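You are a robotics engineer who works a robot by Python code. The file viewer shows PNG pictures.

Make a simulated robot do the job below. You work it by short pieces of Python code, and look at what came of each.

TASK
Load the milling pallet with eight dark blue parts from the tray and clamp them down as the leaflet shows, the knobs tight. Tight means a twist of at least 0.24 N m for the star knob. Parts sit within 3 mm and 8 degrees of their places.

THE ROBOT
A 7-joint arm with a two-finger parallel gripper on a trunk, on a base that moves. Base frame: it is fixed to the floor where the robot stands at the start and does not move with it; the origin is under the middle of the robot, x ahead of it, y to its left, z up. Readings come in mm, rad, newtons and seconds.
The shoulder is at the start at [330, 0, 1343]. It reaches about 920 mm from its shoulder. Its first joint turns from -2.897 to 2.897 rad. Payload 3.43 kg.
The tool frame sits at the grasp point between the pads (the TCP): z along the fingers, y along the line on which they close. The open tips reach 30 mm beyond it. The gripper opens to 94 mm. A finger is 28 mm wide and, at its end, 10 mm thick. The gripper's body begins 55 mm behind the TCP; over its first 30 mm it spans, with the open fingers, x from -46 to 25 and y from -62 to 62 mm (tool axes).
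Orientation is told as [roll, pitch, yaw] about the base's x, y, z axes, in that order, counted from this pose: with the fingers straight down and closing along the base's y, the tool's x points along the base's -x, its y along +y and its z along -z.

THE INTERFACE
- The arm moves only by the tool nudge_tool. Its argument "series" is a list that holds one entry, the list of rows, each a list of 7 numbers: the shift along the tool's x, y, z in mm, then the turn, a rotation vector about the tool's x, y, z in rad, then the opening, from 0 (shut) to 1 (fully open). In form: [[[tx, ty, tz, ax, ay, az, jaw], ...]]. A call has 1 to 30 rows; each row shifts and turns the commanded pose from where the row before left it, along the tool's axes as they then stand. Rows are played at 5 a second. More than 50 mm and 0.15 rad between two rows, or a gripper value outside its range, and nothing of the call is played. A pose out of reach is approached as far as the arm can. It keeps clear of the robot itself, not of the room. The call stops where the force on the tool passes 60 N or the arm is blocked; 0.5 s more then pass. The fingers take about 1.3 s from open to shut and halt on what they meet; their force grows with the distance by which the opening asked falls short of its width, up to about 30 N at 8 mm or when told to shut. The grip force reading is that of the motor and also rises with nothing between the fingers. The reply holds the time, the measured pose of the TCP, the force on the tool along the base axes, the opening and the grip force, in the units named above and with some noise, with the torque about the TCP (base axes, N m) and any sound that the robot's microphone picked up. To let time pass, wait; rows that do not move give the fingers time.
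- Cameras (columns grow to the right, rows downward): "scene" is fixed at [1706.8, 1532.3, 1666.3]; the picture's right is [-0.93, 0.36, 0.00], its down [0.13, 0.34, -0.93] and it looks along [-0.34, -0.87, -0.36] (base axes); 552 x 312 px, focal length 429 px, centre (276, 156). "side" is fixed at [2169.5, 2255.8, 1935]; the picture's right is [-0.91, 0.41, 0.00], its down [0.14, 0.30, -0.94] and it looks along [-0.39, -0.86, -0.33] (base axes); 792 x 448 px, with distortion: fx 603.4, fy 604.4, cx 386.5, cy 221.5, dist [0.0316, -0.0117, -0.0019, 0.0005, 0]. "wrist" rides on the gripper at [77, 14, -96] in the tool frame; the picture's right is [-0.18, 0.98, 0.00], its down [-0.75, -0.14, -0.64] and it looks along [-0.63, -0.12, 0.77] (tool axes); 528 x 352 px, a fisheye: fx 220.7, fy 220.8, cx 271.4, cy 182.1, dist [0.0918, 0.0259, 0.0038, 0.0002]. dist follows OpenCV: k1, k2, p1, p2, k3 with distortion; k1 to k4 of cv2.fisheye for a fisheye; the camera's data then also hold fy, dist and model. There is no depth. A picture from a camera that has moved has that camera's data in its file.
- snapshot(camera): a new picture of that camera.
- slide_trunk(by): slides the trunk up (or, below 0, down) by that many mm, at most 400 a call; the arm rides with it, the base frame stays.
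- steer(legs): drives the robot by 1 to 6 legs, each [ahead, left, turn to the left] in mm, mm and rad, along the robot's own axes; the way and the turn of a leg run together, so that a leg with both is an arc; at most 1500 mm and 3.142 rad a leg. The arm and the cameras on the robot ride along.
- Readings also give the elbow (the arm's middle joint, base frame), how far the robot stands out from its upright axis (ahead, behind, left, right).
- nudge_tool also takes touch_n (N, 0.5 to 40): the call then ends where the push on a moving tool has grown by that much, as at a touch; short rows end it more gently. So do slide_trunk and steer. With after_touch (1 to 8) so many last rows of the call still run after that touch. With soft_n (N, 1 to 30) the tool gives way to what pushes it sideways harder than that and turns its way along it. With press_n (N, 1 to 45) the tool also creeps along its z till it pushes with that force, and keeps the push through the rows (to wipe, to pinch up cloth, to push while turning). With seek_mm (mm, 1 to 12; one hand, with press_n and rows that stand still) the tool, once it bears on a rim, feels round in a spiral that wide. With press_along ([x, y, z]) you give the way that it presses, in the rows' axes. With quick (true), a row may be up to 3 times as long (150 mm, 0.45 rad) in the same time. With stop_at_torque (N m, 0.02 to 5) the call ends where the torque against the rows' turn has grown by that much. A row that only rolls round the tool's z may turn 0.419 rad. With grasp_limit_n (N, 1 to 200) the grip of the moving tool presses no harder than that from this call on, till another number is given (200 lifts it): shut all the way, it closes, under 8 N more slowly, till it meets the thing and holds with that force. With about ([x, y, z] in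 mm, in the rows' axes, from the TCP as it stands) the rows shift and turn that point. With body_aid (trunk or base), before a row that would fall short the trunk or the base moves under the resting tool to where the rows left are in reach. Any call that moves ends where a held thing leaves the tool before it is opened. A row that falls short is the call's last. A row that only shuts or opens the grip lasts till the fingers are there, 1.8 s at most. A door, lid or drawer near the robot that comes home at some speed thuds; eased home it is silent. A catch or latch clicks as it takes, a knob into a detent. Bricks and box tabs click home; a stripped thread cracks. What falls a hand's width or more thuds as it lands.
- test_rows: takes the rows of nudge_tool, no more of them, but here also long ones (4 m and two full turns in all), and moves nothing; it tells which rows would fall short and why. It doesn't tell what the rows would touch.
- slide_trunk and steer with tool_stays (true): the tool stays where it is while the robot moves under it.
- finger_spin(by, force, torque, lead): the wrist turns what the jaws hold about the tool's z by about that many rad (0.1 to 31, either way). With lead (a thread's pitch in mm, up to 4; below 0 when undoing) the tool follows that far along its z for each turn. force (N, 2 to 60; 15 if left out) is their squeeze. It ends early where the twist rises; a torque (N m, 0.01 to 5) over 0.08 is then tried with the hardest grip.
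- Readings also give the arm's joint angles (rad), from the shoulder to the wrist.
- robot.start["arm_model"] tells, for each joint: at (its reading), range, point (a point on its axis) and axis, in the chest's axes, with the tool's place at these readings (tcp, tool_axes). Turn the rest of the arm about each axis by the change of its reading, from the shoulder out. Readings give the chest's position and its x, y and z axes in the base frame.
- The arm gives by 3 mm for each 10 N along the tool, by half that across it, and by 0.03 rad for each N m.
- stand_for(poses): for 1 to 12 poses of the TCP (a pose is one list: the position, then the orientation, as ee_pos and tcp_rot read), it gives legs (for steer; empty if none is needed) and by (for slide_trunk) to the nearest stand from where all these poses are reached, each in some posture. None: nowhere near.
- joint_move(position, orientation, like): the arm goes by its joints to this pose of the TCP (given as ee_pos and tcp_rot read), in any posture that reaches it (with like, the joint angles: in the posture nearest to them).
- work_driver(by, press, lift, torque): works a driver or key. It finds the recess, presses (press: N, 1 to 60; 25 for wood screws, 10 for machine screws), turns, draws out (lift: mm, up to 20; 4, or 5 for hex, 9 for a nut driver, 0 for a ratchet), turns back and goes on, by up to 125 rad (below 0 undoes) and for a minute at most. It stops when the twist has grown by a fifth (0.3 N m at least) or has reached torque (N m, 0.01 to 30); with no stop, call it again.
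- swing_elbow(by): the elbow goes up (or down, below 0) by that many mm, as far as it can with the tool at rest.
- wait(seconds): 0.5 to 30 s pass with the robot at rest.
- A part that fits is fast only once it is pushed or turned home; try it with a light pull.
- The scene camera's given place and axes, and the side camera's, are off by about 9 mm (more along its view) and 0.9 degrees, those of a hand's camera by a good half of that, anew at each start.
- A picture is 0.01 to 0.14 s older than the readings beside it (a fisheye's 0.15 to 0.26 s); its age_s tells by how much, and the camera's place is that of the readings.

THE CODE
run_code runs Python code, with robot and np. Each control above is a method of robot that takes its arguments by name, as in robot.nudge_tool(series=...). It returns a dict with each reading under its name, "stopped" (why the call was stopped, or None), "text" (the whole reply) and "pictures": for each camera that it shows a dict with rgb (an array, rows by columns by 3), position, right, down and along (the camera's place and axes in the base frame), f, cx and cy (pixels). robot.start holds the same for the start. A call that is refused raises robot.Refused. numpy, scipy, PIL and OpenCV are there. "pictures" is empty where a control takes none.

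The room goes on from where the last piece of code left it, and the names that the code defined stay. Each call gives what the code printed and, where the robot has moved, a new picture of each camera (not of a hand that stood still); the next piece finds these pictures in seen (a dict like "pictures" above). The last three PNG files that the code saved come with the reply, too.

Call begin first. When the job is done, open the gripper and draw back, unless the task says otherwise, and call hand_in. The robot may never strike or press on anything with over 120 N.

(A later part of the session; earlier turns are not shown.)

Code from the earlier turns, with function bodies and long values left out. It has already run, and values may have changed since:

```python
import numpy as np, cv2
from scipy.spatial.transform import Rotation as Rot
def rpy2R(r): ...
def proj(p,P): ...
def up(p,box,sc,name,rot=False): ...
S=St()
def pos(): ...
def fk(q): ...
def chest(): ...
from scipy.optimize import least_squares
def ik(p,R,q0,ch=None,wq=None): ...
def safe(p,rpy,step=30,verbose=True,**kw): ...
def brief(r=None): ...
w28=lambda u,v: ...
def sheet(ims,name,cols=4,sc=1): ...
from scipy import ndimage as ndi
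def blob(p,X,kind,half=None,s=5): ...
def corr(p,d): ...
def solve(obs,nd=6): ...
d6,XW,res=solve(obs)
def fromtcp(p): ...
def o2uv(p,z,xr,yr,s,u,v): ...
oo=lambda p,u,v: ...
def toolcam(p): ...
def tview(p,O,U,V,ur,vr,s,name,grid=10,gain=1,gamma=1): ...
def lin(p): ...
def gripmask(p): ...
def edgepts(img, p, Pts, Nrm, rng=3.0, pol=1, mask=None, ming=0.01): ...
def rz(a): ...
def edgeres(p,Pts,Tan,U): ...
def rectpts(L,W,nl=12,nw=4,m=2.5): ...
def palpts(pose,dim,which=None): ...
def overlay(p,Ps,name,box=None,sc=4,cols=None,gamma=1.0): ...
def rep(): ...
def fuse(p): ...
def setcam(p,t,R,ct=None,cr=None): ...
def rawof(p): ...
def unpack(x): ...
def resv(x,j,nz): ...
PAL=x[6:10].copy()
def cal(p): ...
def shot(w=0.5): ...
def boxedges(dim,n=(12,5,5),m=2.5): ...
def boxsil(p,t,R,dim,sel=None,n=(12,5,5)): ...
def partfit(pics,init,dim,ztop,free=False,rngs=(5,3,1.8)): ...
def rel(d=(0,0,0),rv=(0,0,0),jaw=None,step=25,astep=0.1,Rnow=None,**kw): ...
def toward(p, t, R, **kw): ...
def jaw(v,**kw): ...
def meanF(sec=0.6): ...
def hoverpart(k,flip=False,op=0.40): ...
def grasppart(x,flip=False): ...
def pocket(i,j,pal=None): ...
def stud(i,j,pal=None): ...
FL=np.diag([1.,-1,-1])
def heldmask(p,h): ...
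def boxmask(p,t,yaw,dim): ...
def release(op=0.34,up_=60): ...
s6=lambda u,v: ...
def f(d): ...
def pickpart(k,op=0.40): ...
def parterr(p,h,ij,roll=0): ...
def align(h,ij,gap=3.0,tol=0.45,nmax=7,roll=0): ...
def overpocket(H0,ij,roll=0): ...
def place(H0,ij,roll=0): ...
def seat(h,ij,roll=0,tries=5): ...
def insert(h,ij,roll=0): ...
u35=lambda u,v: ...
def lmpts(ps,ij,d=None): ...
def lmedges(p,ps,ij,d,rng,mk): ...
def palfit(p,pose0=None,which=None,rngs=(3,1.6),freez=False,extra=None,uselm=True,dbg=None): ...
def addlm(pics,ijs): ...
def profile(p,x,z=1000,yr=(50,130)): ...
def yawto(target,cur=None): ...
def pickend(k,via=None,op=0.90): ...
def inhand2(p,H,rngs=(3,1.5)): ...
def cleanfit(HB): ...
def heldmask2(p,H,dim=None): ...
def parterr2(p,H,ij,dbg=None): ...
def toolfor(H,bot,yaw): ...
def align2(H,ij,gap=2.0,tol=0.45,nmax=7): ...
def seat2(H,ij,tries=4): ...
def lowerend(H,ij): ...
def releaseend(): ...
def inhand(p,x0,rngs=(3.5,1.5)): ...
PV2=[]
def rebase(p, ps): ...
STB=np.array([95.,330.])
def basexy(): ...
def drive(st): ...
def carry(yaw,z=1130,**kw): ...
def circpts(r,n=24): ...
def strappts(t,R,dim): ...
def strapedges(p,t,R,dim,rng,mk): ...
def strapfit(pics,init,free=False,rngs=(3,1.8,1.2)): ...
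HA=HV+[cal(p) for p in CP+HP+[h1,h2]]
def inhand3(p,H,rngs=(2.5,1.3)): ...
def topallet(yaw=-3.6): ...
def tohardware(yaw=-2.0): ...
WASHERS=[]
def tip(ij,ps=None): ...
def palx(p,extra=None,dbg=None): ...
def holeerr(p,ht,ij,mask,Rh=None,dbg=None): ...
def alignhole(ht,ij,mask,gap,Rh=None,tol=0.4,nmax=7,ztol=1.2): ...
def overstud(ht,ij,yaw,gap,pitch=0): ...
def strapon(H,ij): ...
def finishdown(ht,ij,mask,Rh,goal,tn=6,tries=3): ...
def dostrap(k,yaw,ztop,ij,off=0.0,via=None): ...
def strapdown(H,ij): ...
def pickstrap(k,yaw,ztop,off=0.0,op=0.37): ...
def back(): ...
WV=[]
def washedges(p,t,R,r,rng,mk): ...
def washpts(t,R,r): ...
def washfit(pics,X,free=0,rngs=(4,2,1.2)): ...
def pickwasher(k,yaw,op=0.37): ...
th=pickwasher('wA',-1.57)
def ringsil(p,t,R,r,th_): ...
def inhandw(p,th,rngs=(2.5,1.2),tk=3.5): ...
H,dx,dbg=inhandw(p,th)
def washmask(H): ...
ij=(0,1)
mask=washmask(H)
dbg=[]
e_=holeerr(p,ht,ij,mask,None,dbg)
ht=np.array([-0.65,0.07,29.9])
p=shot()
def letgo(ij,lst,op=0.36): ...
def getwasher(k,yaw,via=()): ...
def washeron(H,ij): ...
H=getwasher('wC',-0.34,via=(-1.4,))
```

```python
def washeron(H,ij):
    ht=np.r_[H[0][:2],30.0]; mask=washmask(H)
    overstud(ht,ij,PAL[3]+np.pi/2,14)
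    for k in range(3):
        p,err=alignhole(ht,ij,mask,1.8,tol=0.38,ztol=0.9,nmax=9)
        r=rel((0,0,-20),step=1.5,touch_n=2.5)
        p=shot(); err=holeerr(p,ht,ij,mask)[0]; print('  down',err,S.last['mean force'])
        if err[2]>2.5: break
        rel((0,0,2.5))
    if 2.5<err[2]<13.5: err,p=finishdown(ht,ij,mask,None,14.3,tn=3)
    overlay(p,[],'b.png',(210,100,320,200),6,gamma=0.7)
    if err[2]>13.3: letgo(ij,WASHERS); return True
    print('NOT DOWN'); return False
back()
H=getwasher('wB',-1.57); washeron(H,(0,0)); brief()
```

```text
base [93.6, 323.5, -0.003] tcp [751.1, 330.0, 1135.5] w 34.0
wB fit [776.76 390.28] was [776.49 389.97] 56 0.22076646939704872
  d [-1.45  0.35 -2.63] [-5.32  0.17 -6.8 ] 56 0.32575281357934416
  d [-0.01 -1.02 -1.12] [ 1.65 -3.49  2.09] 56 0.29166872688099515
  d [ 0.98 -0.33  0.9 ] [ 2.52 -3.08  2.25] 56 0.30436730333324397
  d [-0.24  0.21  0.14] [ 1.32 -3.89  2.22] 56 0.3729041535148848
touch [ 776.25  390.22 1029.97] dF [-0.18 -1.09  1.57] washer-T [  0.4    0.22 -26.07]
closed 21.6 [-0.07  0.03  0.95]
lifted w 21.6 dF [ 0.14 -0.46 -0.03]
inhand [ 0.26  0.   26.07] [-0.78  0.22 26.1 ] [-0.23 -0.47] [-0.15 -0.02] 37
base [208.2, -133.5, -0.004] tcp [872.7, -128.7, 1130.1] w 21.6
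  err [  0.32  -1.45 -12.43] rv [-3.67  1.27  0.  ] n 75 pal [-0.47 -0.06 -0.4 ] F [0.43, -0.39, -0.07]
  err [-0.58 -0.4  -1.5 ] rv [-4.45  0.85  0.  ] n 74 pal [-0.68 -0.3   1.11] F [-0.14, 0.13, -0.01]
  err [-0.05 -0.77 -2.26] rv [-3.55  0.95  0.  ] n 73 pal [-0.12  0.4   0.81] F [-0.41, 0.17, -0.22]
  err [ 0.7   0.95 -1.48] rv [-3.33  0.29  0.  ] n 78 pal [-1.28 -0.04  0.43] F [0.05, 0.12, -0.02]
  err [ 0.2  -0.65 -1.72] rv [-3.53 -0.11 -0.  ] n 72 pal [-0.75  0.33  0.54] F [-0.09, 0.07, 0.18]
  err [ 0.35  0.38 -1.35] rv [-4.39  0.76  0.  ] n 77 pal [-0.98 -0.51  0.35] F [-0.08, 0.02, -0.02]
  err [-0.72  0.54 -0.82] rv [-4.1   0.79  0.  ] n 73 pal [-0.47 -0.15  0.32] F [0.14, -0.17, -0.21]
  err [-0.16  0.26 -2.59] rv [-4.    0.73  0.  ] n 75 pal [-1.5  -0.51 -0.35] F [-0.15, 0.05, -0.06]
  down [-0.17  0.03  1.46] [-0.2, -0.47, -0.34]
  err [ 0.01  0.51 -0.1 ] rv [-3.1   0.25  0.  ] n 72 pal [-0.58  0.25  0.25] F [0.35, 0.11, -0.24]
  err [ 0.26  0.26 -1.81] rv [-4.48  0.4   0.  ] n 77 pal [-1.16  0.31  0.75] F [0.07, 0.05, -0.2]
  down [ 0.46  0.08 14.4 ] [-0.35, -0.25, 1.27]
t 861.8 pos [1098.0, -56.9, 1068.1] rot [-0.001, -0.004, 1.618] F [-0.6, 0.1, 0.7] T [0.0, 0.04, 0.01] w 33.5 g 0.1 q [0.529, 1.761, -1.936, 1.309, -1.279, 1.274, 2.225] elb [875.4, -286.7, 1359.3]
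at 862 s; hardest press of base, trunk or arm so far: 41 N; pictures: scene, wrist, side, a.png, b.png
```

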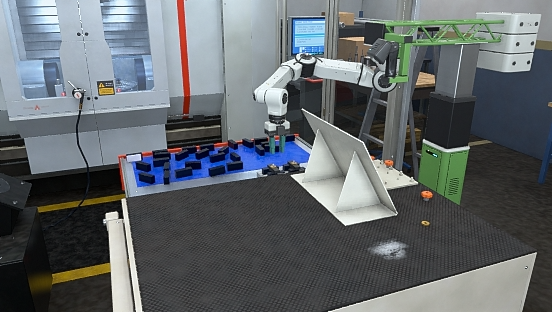

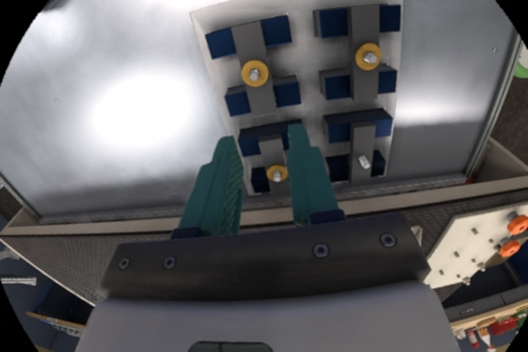

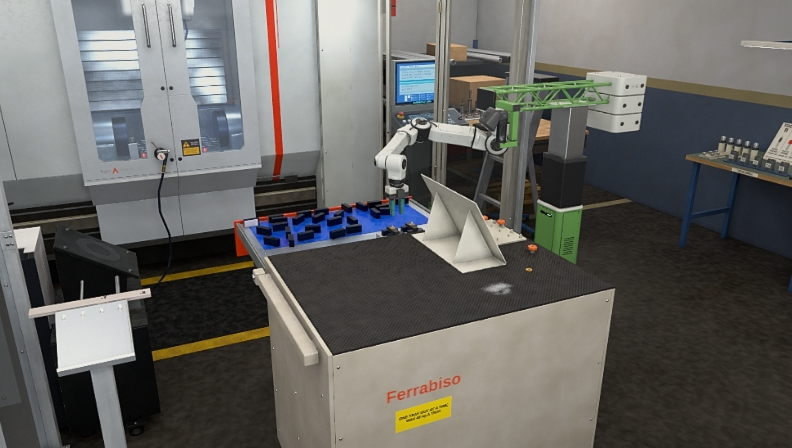

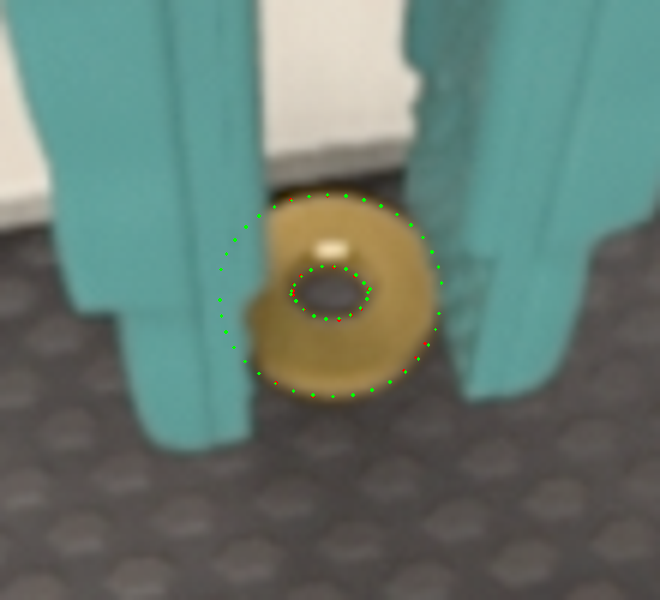

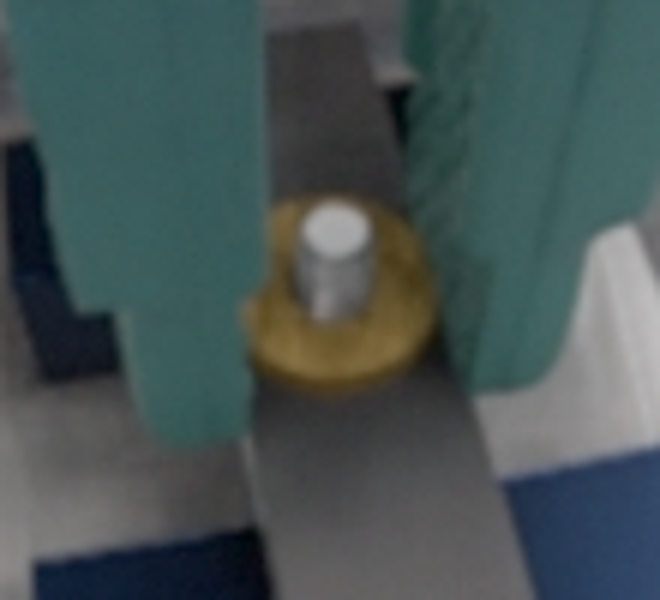

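```python
back(); drive(STB+[0,80])
H=getwasher('wD',-1.57); washeron(H,(1,0)); brief()
```

```text
base [92.9, 325.0, 0.01] tcp [750.9, 330.8, 1132.4] w 33.5
base [93.4, 410.5, 0.006] tcp [752.8, 412.9, 1131.8] w 33.5
wD fit [866.98 608.16] was [866.18 607.24] 56 0.22085872705355875
  d [-0.35 -0.76 -6.28] [-0.18 -0.95  1.08] 56 0.19657246212345553
touch [ 867.12  607.96 1029.96] dF [-0.14 -1.32  1.47] washer-T [ -0.98   0.5  -26.06]
closed 21.9 [0.3 0.2 1.2]
lifted w 21.9 dF [-0.29 -0.08  0.17]
inhand [ 0.52  0.   26.06] [-0.53  0.28 26.1 ] [-0.15  3.64] [-0.44  0.08] 37
base [206.2, -134.9, -0.001] tcp [863.7, -132.3, 1129.9] w 21.9
  err [  2.99   3.4  -12.48] rv [-2.44  6.96  0.  ] n 77 pal [-0.56 -0.11 -0.17] F [0.13, 0.09, -0.17]
  err [-0.79  0.24 -1.56] rv [ 1.86 -5.1   0.  ] n 74 pal [-0.89 -0.03 -0.08] F [0.29, 0.08, -0.15]
  err [-0.07 -0.26 -1.08] rv [ 2.53 -5.79  0.  ] n 74 pal [ 0.2  -0.07 -0.43] F [0.23, -0.02, 0.22]
  down [-0.68 -1.14 -0.26] [0.03, 0.31, 2.11]
  err [ 0.35 -0.89 -2.83] rv [ 1.71 -5.69  0.  ] n 72 pal [ 0.32 -0.31 -0.2 ] F [0.06, -0.01, -0.37]
  err [-0.57  0.39 -2.44] rv [-4.1   6.45  0.  ] n 79 pal [ 0.03 -0.08 -0.62] F [-0.42, 0.33, -0.16]
  err [ 0.1  -0.   -0.91] rv [5.48 2.31 0.  ] n 74 pal [-0.34  0.53 -0.09] F [-0.44, 0.12, -0.22]
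  down [-0.08 -0.06  0.63] [-0.39, -0.56, 0.15]
  err [ 0.68  0.66 -1.72] rv [5.27 3.22 0.  ] n 75 pal [-0.28  1.34  0.62] F [0.02, 0.14, -0.16]
  err [-0.36 -1.2  -2.4 ] rv [-6.65 -2.88 -0.  ] n 74 pal [-0.28  1.35 -0.22] F [0.24, 0.44, -0.39]
  err [-0.32  0.21 -2.12] rv [5.7  2.67 0.  ] n 74 pal [ 0.67  0.42 -0.15] F [0.1, 0.01, -0.39]
  down [0.25 0.08 8.18] [-0.32, -0.83, -0.44]
  down [0.3  0.1  8.13] [6.61 0.85 0.  ] [-0.46 -0.9  -0.1 ]
  down [-0.05  0.09 14.1 ] [4.97 1.41 0.  ] [-1.24 -0.41  1.16]
t 923.2 pos [999.5, -60.1, 1068.9] rot [-0.001, 0.003, 1.62] F [0.6, 0.8, -0.6] T [-0.02, -0.03, 0.0] w 33.9 g 0.0 q [0.67, 1.848, -1.934, 1.698, -1.326, 1.189, 2.457] elb [837.1, -326.3, 1388.8]
at 923 s; hardest press of base, trunk or arm so far: 41 N; pictures: scene, wrist, side, a.png, b.png
```

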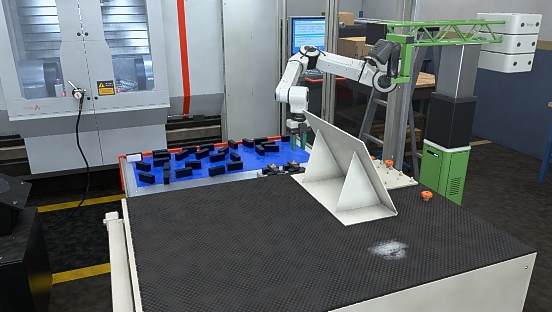

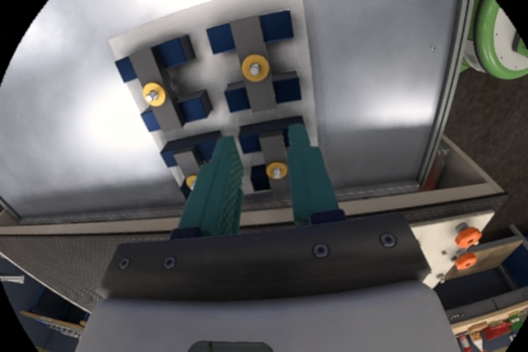

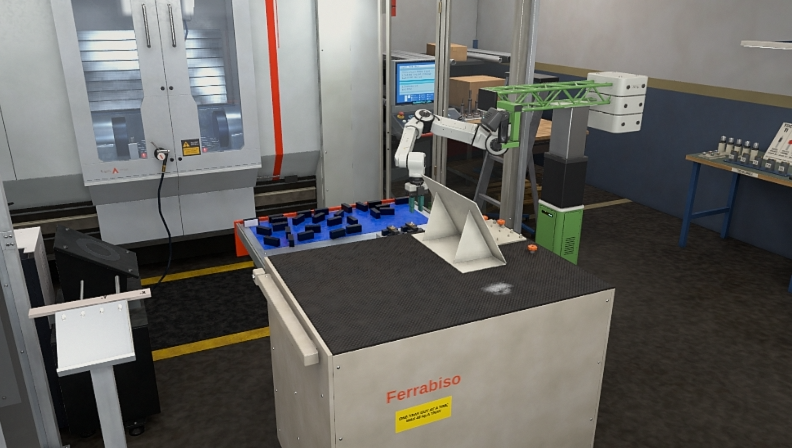

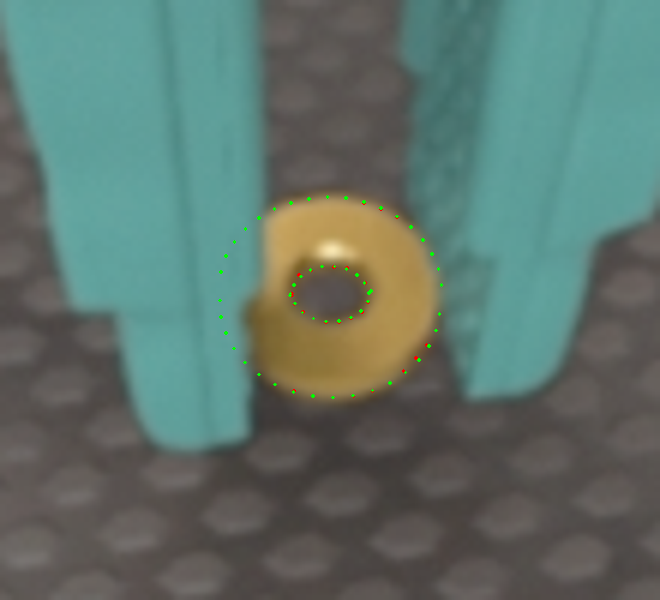

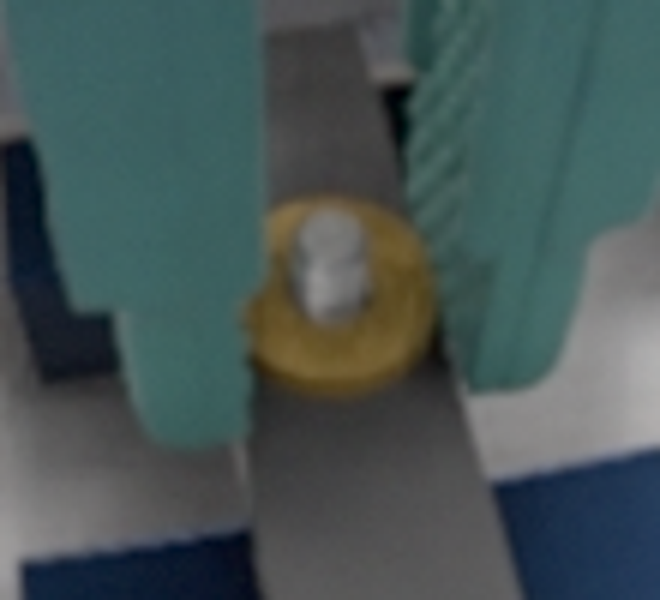

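```python
back()
KV=[]
for q,rp in (([770,480,1090],[0,0,-1.57]),([810,470,1090],[0,0,-0.2]),([770,400,1075],[0,-0.6,-1.57]),([850,330,1100],[0,0,-1.0]),([770,170,1110],[0,0,-0.5]),([770,200,1100],[0,0,-1.57])):
    if rp[1]!=0: safe([770,420,1110],[0,0,-1.57],verbose=False)
    safe(q,rp,jaw=1.0,verbose=False,astep=0.13); KV.append(shot())
    if rp[1]!=0: safe([770,420,1110],[0,0,-1.57],verbose=False)
brief(); sheet(KV,'a.png',3)
ims=[tview(p,[751,470.5,1026],[0,-1,0],[-1,0,0],(-30,30),(-30,30),9,None,grid=5) for p in KV[:2]]
ims.append(tview(KV[2],[751,470.5,0],[1,0,0],[0,0,-1],(-30,30),(-1045,-985),9,None,grid=5,gamma=0.7))
ims+=[tview(p,[750,116,0],[1,0,0],[0,0,-1],(-30,30),(-1055,-995),9,None,grid=5,gamma=0.7) for p in (PV2[-1],KV[2])]
ims.append(tview(KV[2],[861.6,318,0],[1,0,0],[0,0,-1],(-30,30),(-1055,-995),9,None,grid=5,gamma=0.7))
sheet(ims,'b.png',3)
```

```text
base [93.4, 345.8, 0.004] tcp [755.3, 340.7, 1134.9] w 33.9
t 952.3 pos [768.0, 196.6, 1101.5] rot [0.002, 0.003, -1.575] F [-0.2, -0.4, 0.2] T [0.02, 0.01, -0.02] w 94.1 g 0.2 q [1.382, 1.775, -1.843, 2.032, -1.503, 1.237, -0.949] elb [530.1, -7.8, 1412.1]
   | mean force: [-0.09, -0.15, -0.05]
at 952 s; hardest press of base, trunk or arm so far: 41 N; pictures: scene, wrist, side, a.png, b.png
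```

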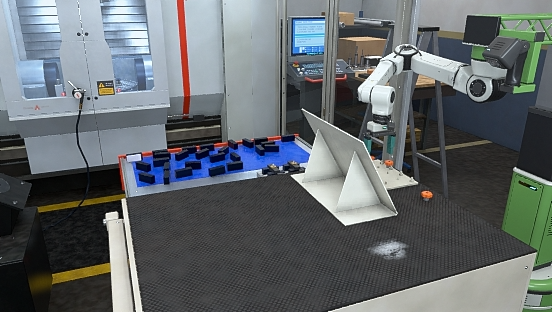

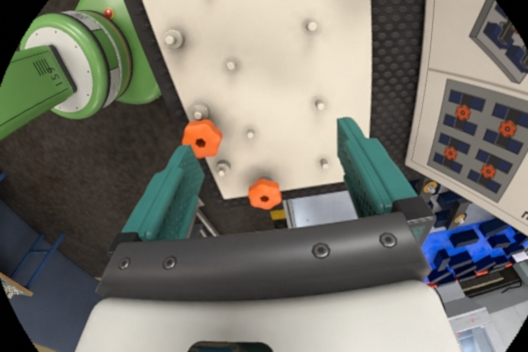

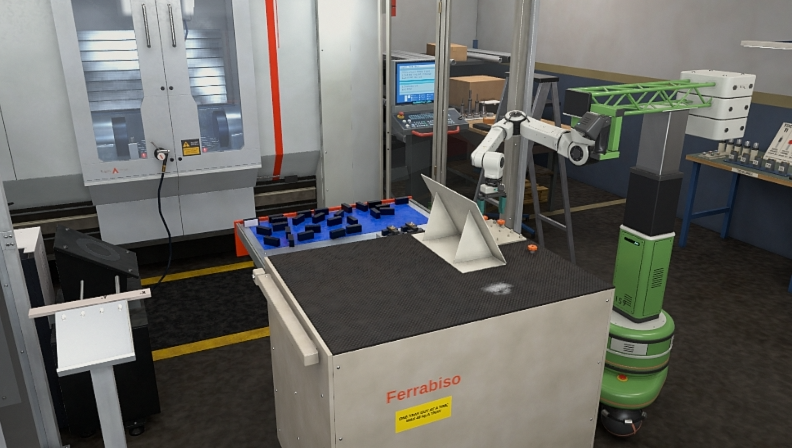

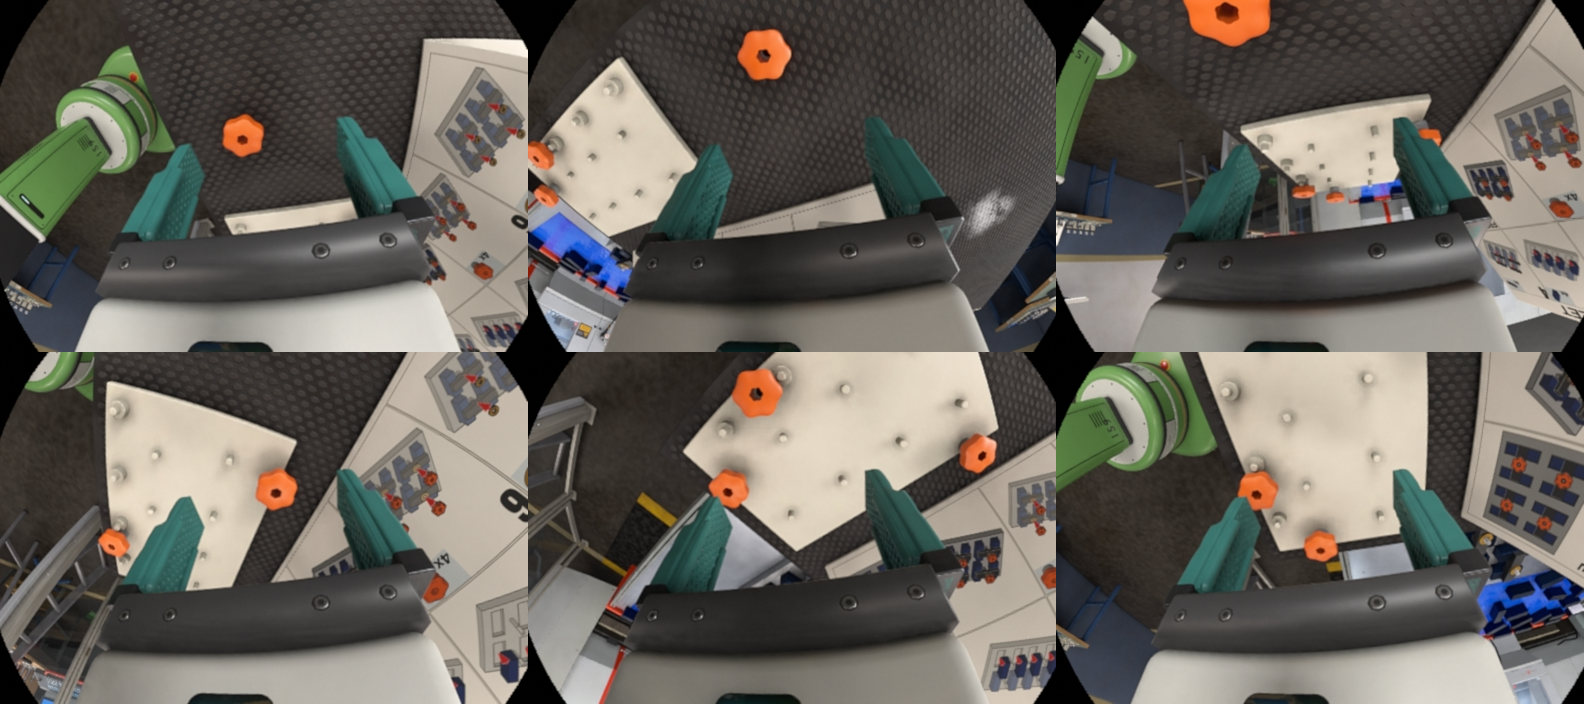

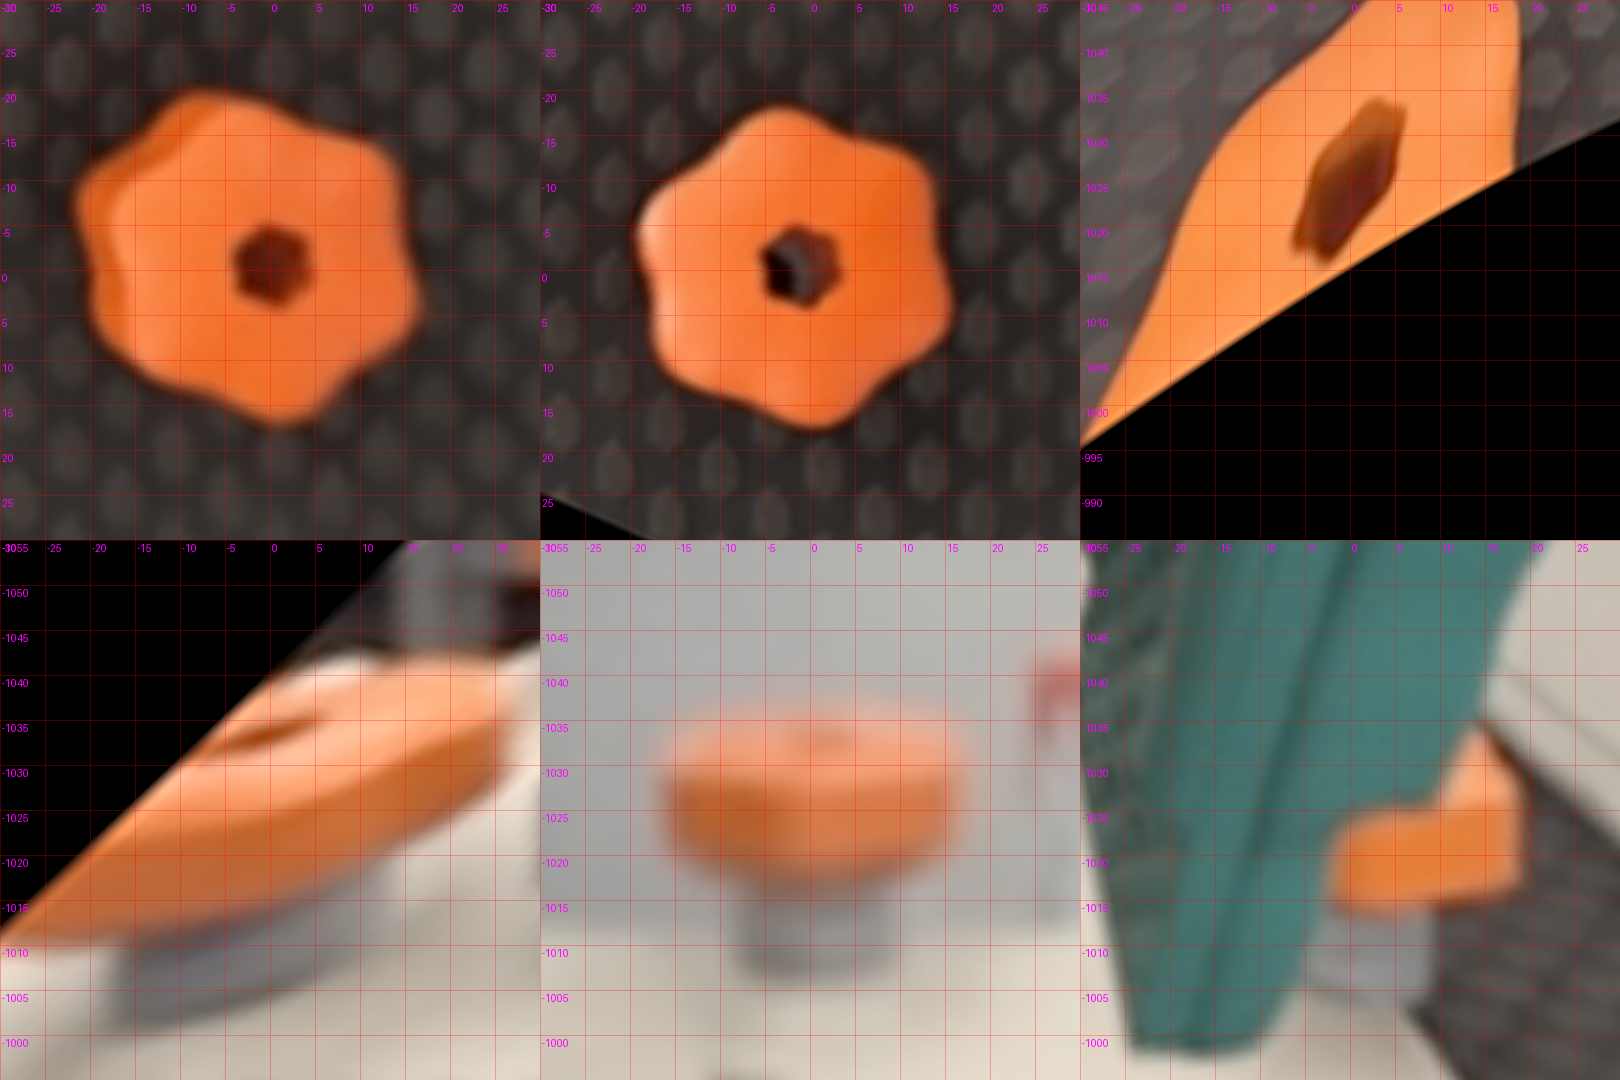

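```python
KS=np.array([16.8,1.1,2.0,12.0,4.7])  # r0, r1, far drop, near drop, hex corner radius
def knobsil(p,t,R,ks,pre=None):
    a=np.arange(60)*2*np.pi/60; r=ks[0]+ks[1]*np.cos(6*a); dr=-6*ks[1]*np.sin(6*a)
    er=np.c_[np.cos(a),np.sin(a),0*a]; et=np.c_[-np.sin(a),np.cos(a),0*a]
    P0=er*r[:,None]; N0=er*r[:,None]-et*dr[:,None]; N0/=np.linalg.norm(N0,axis=1,keepdims=True)
    v=R.T@(p['position']-t); near=(np.sum((v-P0)*N0,1)>0) if pre is None else pre
    P0[:,2]=-np.where(near,ks[3],ks[2])
    P1=[];N1=[]
    for i in range(6):
        b=(i+.5)*np.pi/3; n_=np.array([np.cos(b),np.sin(b),0]); t_=np.array([-np.sin(b),np.cos(b),0])
        for s_ in (-.25,0,.25): P1.append(n_*ks[4]*.866+t_*s_*ks[4]); N1.append(n_)
    N=np.vstack([N0,N1])@R.T
    return np.vstack([P0,P1])@R.T+t,N,np.cross(R[:,2],N),near
def knobedges(p,t,R,ks,rng,mk):
    Pp,Nn,Tt,near=knobsil(p,t,R,ks); im=lin(p)
    U,s_,ok,_=edgepts(im[...,0]-im[...,2],p,Pp[:60],Nn[:60],rng,-1,mk,0.06); U1,s1,ok1,_=edgepts(im[...,0],p,Pp[60:],Nn[60:],min(rng,2.5),1,mk,0.06)
    return np.vstack([U,U1]),np.r_[ok,ok1],near
def knobfit(pics,init,free=0,rngs=(3.5,2,1.3)):
    x=np.r_[init,KS].astype(float); nf=(3,4,9)[free]
    for rng in rngs:
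        D=[(p,)+knobedges(p,x[[0,1,3]],rz(x[2]),x[4:],rng,gripmask(p)) for p in pics]; D=[d for d in D if d[2].sum()>30]
        def f(y):
            y=np.r_[y,x[nf:]]; out=[]
            for p,U,ok,near in D:
                Pp,Nn,Tt,_=knobsil(p,y[[0,1,3]],rz(y[2]),y[4:],near); out.append(edgeres(p,Pp[ok],Tt[ok],U[ok]))
            return np.concatenate(out)
        s=least_squares(f,x[:nf],loss='soft_l1',f_scale=0.5,x_scale='jac'); x[:nf]=s.x
    return x,len(D),float(np.median(np.abs(s.fun)))
KA=KV+WV+HA
def nearpics(X,d=230): return [p for p in KA if np.linalg.norm(p['position']-X)<d]
x,n_,e=knobfit(nearpics(XW['k1']),[751.3,471,0.15,1026],2); print(x,n_,e); KS=x[4:].copy(); KF={'k1':(x,n_,e)}
for k in ('k2','k3','k4'):
    c=[knobfit(nearpics(XW[k],260),[XW[k][0],XW[k][1],ph,1034],1) for ph in (0,0.35,0.7)]; KF[k]=min(c,key=lambda r:r[2]); print(k,KF[k])
sheet([overlay(p,[knobsil(p,KF[k][0][[0,1,3]],rz(KF[k][0][2]),KS)[0]],None,tuple(np.r_[proj(p,XW[k])[0]-40,proj(p,XW[k])[0]+40].astype(int)),6) for k,p in (('k1',KV[0]),('k2',KV[4]),('k3',KV[5]),('k4',KV[3]))],'a.png',4,0.8)
```

```text
[ 751.15  471.05    0.16 1026.53   17.07    1.06    2.12   10.46    4.83] 14 0.37970551805732433
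k2 (array([ 710.31,  191.32,   -0.09, 1035.04,   17.07,    1.06,    2.12,   10.46,    4.83]), 6, 0.3176919032801602)
k3 (array([ 750.71,  115.57,    0.52, 1034.35,   17.07,    1.06,    2.12,   10.46,    4.83]), 5, 0.20445483138287213)
k4 (array([ 860.32,  318.92,    0.65, 1033.62,   17.07,    1.06,    2.12,   10.46,    4.83]), 9, 0.2705043344486675)
at 952 s; hardest press of base, trunk or arm so far: 41 N; pictures: a.png
```

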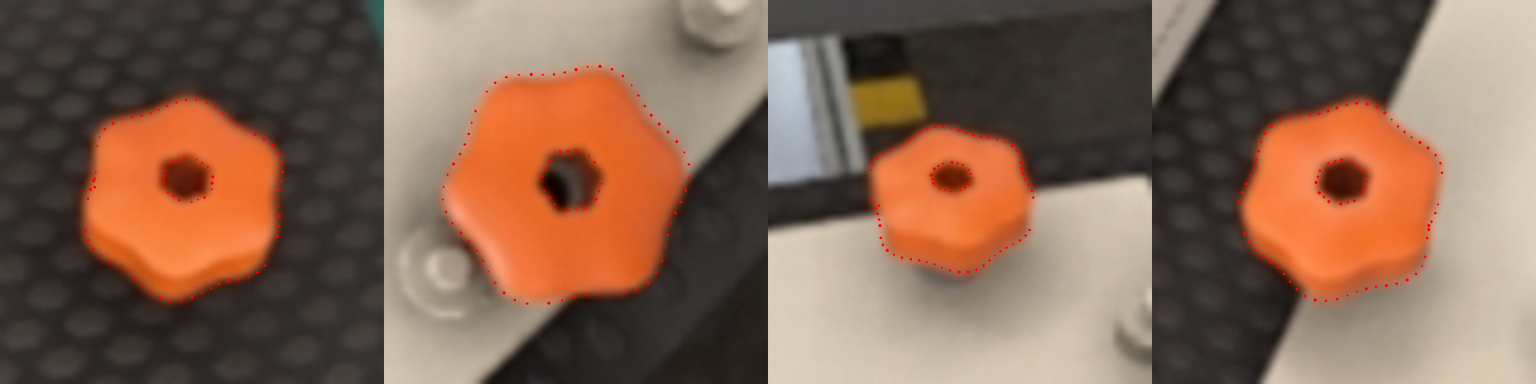

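```python
def pickknob(k,yaw0,ztop,depth=15.0,op=0.50):
    x=KF[k][0][:4].copy(); x[3]=ztop; x[2]=yaw0+((x[2]-yaw0+np.pi/6)%(np.pi/3)-np.pi/6)
    gp=lambda y:(y[[0,1,3]]+[0,0,30-depth],rpy2R([0,0,y[2]]))
    g,R=gp(x)
    safe(np.r_[g[:2],1120],[0,0,x[2]],jaw=op,step=30,astep=0.13,verbose=False)
    safe(g+[0,0,35],[0,0,x[2]],verbose=False,step=20)
    p=shot(); y,_,e=knobfit([p],x,rngs=(4,3,2,1.3)); print(k,'fit',y[:4],'was',x,e)
    assert np.linalg.norm(y[:2]-x[:2])<4.5 and abs(y[2]-x[2])<0.15 and e<0.7
    g,R=gp(y); toward(p,g+[0,0,19],R,step=10)
    p=shot(); y,_,e=knobfit([p],y[:4]); g,R=gp(y); r=toward(p,g,R,touch_n=3,step=5)
    if r['stopped']: brief(); raise RuntimeError('touch')
    for i in range(6):
        p=shot(); y2,_,e=knobfit([p],y[:4]); y2[2]=y[2]; g,R=gp(y2); d=g-p['T']; rv=Rot.from_matrix(R@p['Rt'].T).as_rotvec(); print('  d',d,rv*1000,e)
        if max(abs(d[:2]))<0.55 and abs(d[2])<1.2 and max(abs(rv[:2]))<0.006: break
        if i<5: rel(d*0.85,rv*0.8 if max(abs(rv[:2]))>0.005 else 0*rv,Rnow=p['Rt'])
    F0=np.array(S.last['mean force'])
    jaw(0.0); F=meanF(); print('closed',S.last['width'],F-F0)
    r=rel((0,0,22),step=4,touch_n=6); F=meanF(); print('lifted w',S.last['width'],'dF',F-F0,r['stopped'])
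    assert 28<S.last['width']<36 and not r['stopped']
    th=p['Rt'].T@(y2[[0,1,3]]-p['T']); th[1]=0
    return th
def inhandk(p,th,rngs=(2.5,1.3)):
    q=toolcam(p); x=np.zeros(6); mk=gripmask(p)
    tr=lambda y:(th+y[:3],Rot.from_rotvec(y[3:]).as_matrix()@FL)
    for rng in rngs:
        U,ok,near=knobedges(q,*tr(x),KS,rng,mk)
        def f(y):
            Pp,Nn,Tt,_=knobsil(q,*tr(y),KS,near); return np.r_[edgeres(q,Pp[ok],Tt[ok],U[ok])/1.0,y/[2,.4,.4,.005,.01,.03]]
        s=least_squares(f,x,loss='soft_l1',f_scale=0.7,x_scale='jac'); x=s.x
    return tr(x),x,(knobsil(q,*tr(x),KS)[0],U[ok],q)
carry(-1.9)
th=pickknob('k1',-1.93,1026.4)
p=shot(); H,dx,dbg=inhandk(p,th); print(th,H[0],dx[3:]*1000,len(dbg[1]))
overlay(p,[dbg[1],proj(dbg[2],dbg[0])],'a.png',(200,90,330,210),8,gamma=0.8)
```

```text
k1 fit [ 751.84  471.49   -1.93 1026.4 ] was [ 751.15  471.05   -1.93 1026.4 ] 0.2204300478571049
  d [ 0.56 -0.13  0.82] [ 2.83 -2.73  0.1 ] 0.16088569729098248
  d [ 0.51 -0.17  0.72] [ 2.85 -2.71  0.08] 0.1668704966905331
closed 30.6 [-0.24 -0.5   0.55]
lifted w 30.6 dF [-0.69 -0.04 -0.1 ] None
[ 0.08  0.   14.28] [-0.3   0.31 14.68] [-1.08  3.94 -6.25] 57
at 965 s; hardest press of base, trunk or arm so far: 41 N; pictures: scene, wrist, side, a.png
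```

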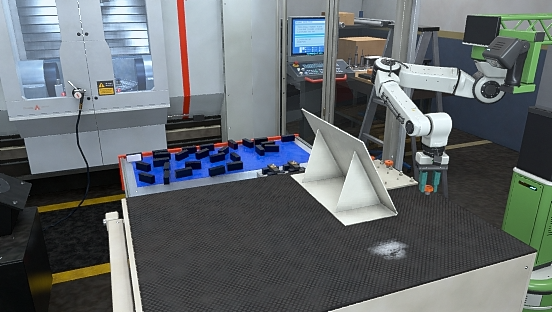

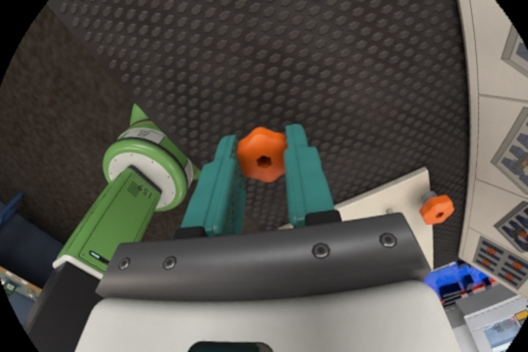

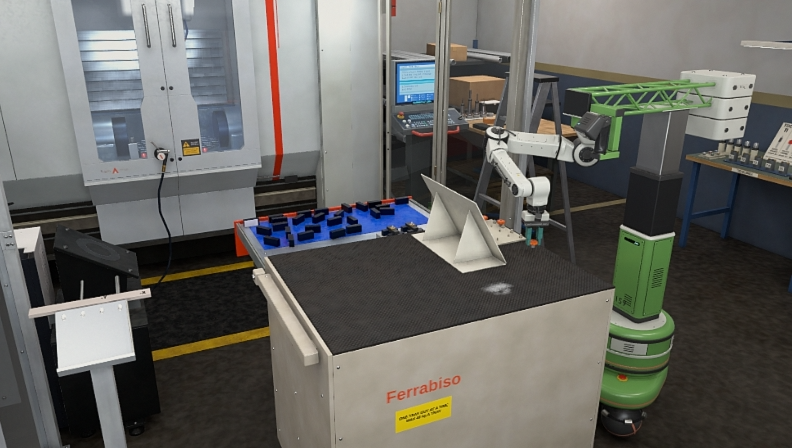

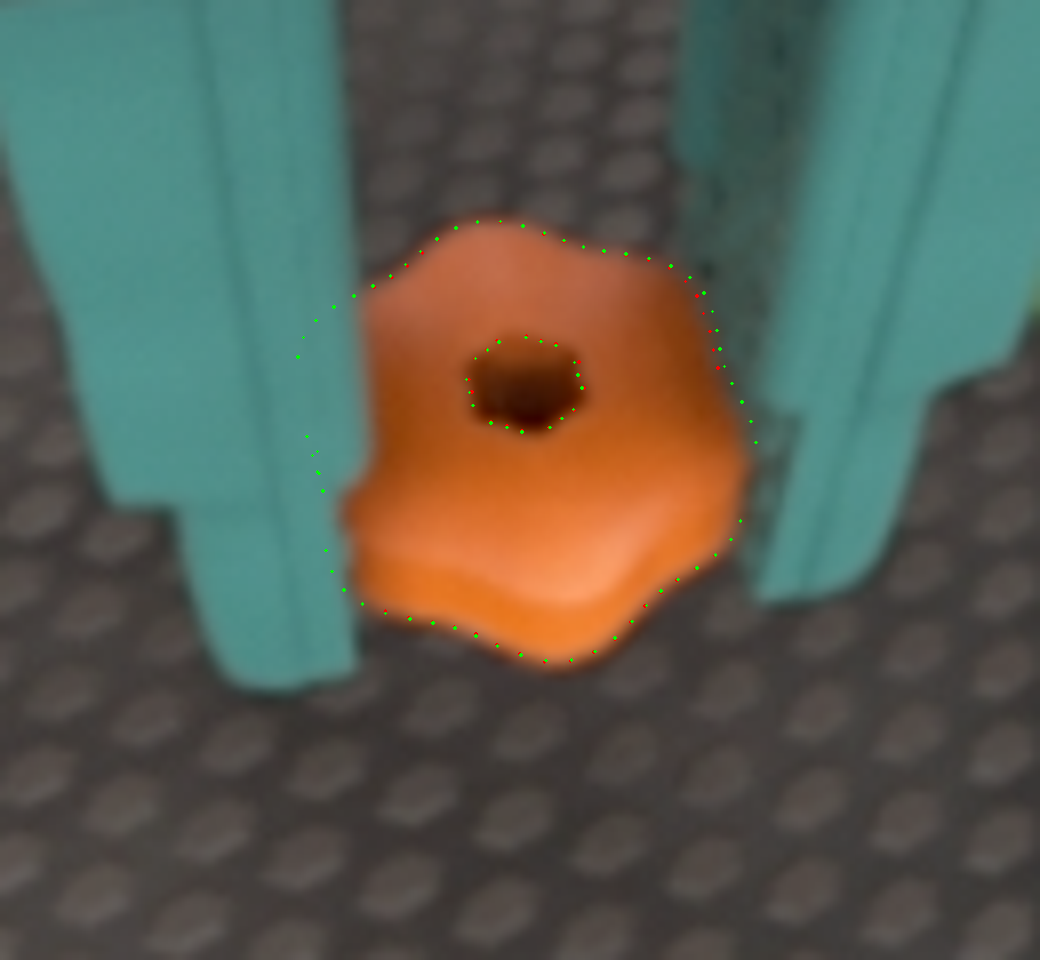

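```python
def knobmask(H):
    q=toolcam(S.pics[-1]); Pp=np.vstack([circpts(20)[0]+H[0],circpts(20)[0]+H[0]+[0,0,14],circpts(9)[0]+H[0]+[0,0,27]]); m=np.zeros((352,528),np.uint8)
    cv2.fillConvexPoly(m,cv2.convexHull(proj(q,Pp).astype(np.int32)),1); return ndi.binary_dilation(m,iterations=2)
def knobtouch(H,ij,yaw):
    ht=np.array([H[0][0]*0.7,0.05,H[0][2]+26.3]); mask=knobmask(H)
    overstud(ht,ij,yaw,14)
    p,err=alignhole(ht,ij,mask,1.8,tol=0.38,ztol=0.9,nmax=9)
    r=rel((0,0,-12),step=1.0,touch_n=3)
    p=shot(); e_=holeerr(p,ht,ij,mask); print('  down',e_[0],e_[1]*1000,S.last['mean force']); brief()
    return ht,mask,p
rel((0,0,1135-pos()[2])); topallet(-1.5)
ij=(0,1); ht,mask,p=knobtouch(H,ij,-0.2)
dbg=[]; holeerr(p,ht,ij,mask,None,dbg); overlay(p,dbg,'a.png',(100,0,480,240),3.5,gamma=0.7)
up(robot.snapshot(camera='scene')['pictures']['scene'],(245,135,315,190),14,'b.png')
```

```text
base [208.8, -155.5, 0.001] tcp [867.6, -155.4, 1128.2] w 30.6
  err [  1.05   1.46 -15.88] rv [-4.77  3.28  0.  ] n 78 pal [-0.49 -0.32  0.06] F [0.05, 0.42, -0.46]
  err [-0.52  0.3  -1.44] rv [-5.34  4.45  0.  ] n 77 pal [-0.32 -0.4   0.64] F [0.1, -0.02, -0.35]
  err [ 0.3   0.09 -2.01] rv [4.42 0.73 0.  ] n 79 pal [-0.41  0.02  1.38] F [0.24, 0.32, -0.64]
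  down [-0.35  0.05  0.86] [ 4.32 -1.46  0.  ] [-1.65, 0.1, 1.1]
t 981.7 pos [1103.3, -86.5, 1015.8] rot [-0.005, 0.001, -0.196] F [-1.2, 0.0, 1.1] T [0.04, 0.04, 0.0] w 30.6 g 29.8 q [0.539, 1.571, -1.806, 1.241, -1.496, 1.351, -2.25] elb [874.3, -314.5, 1291.3]
   | mean force: [-1.65, 0.1, 1.1]
at 982 s; hardest press of base, trunk or arm so far: 41 N; pictures: scene, wrist, side, a.png, b.png
```

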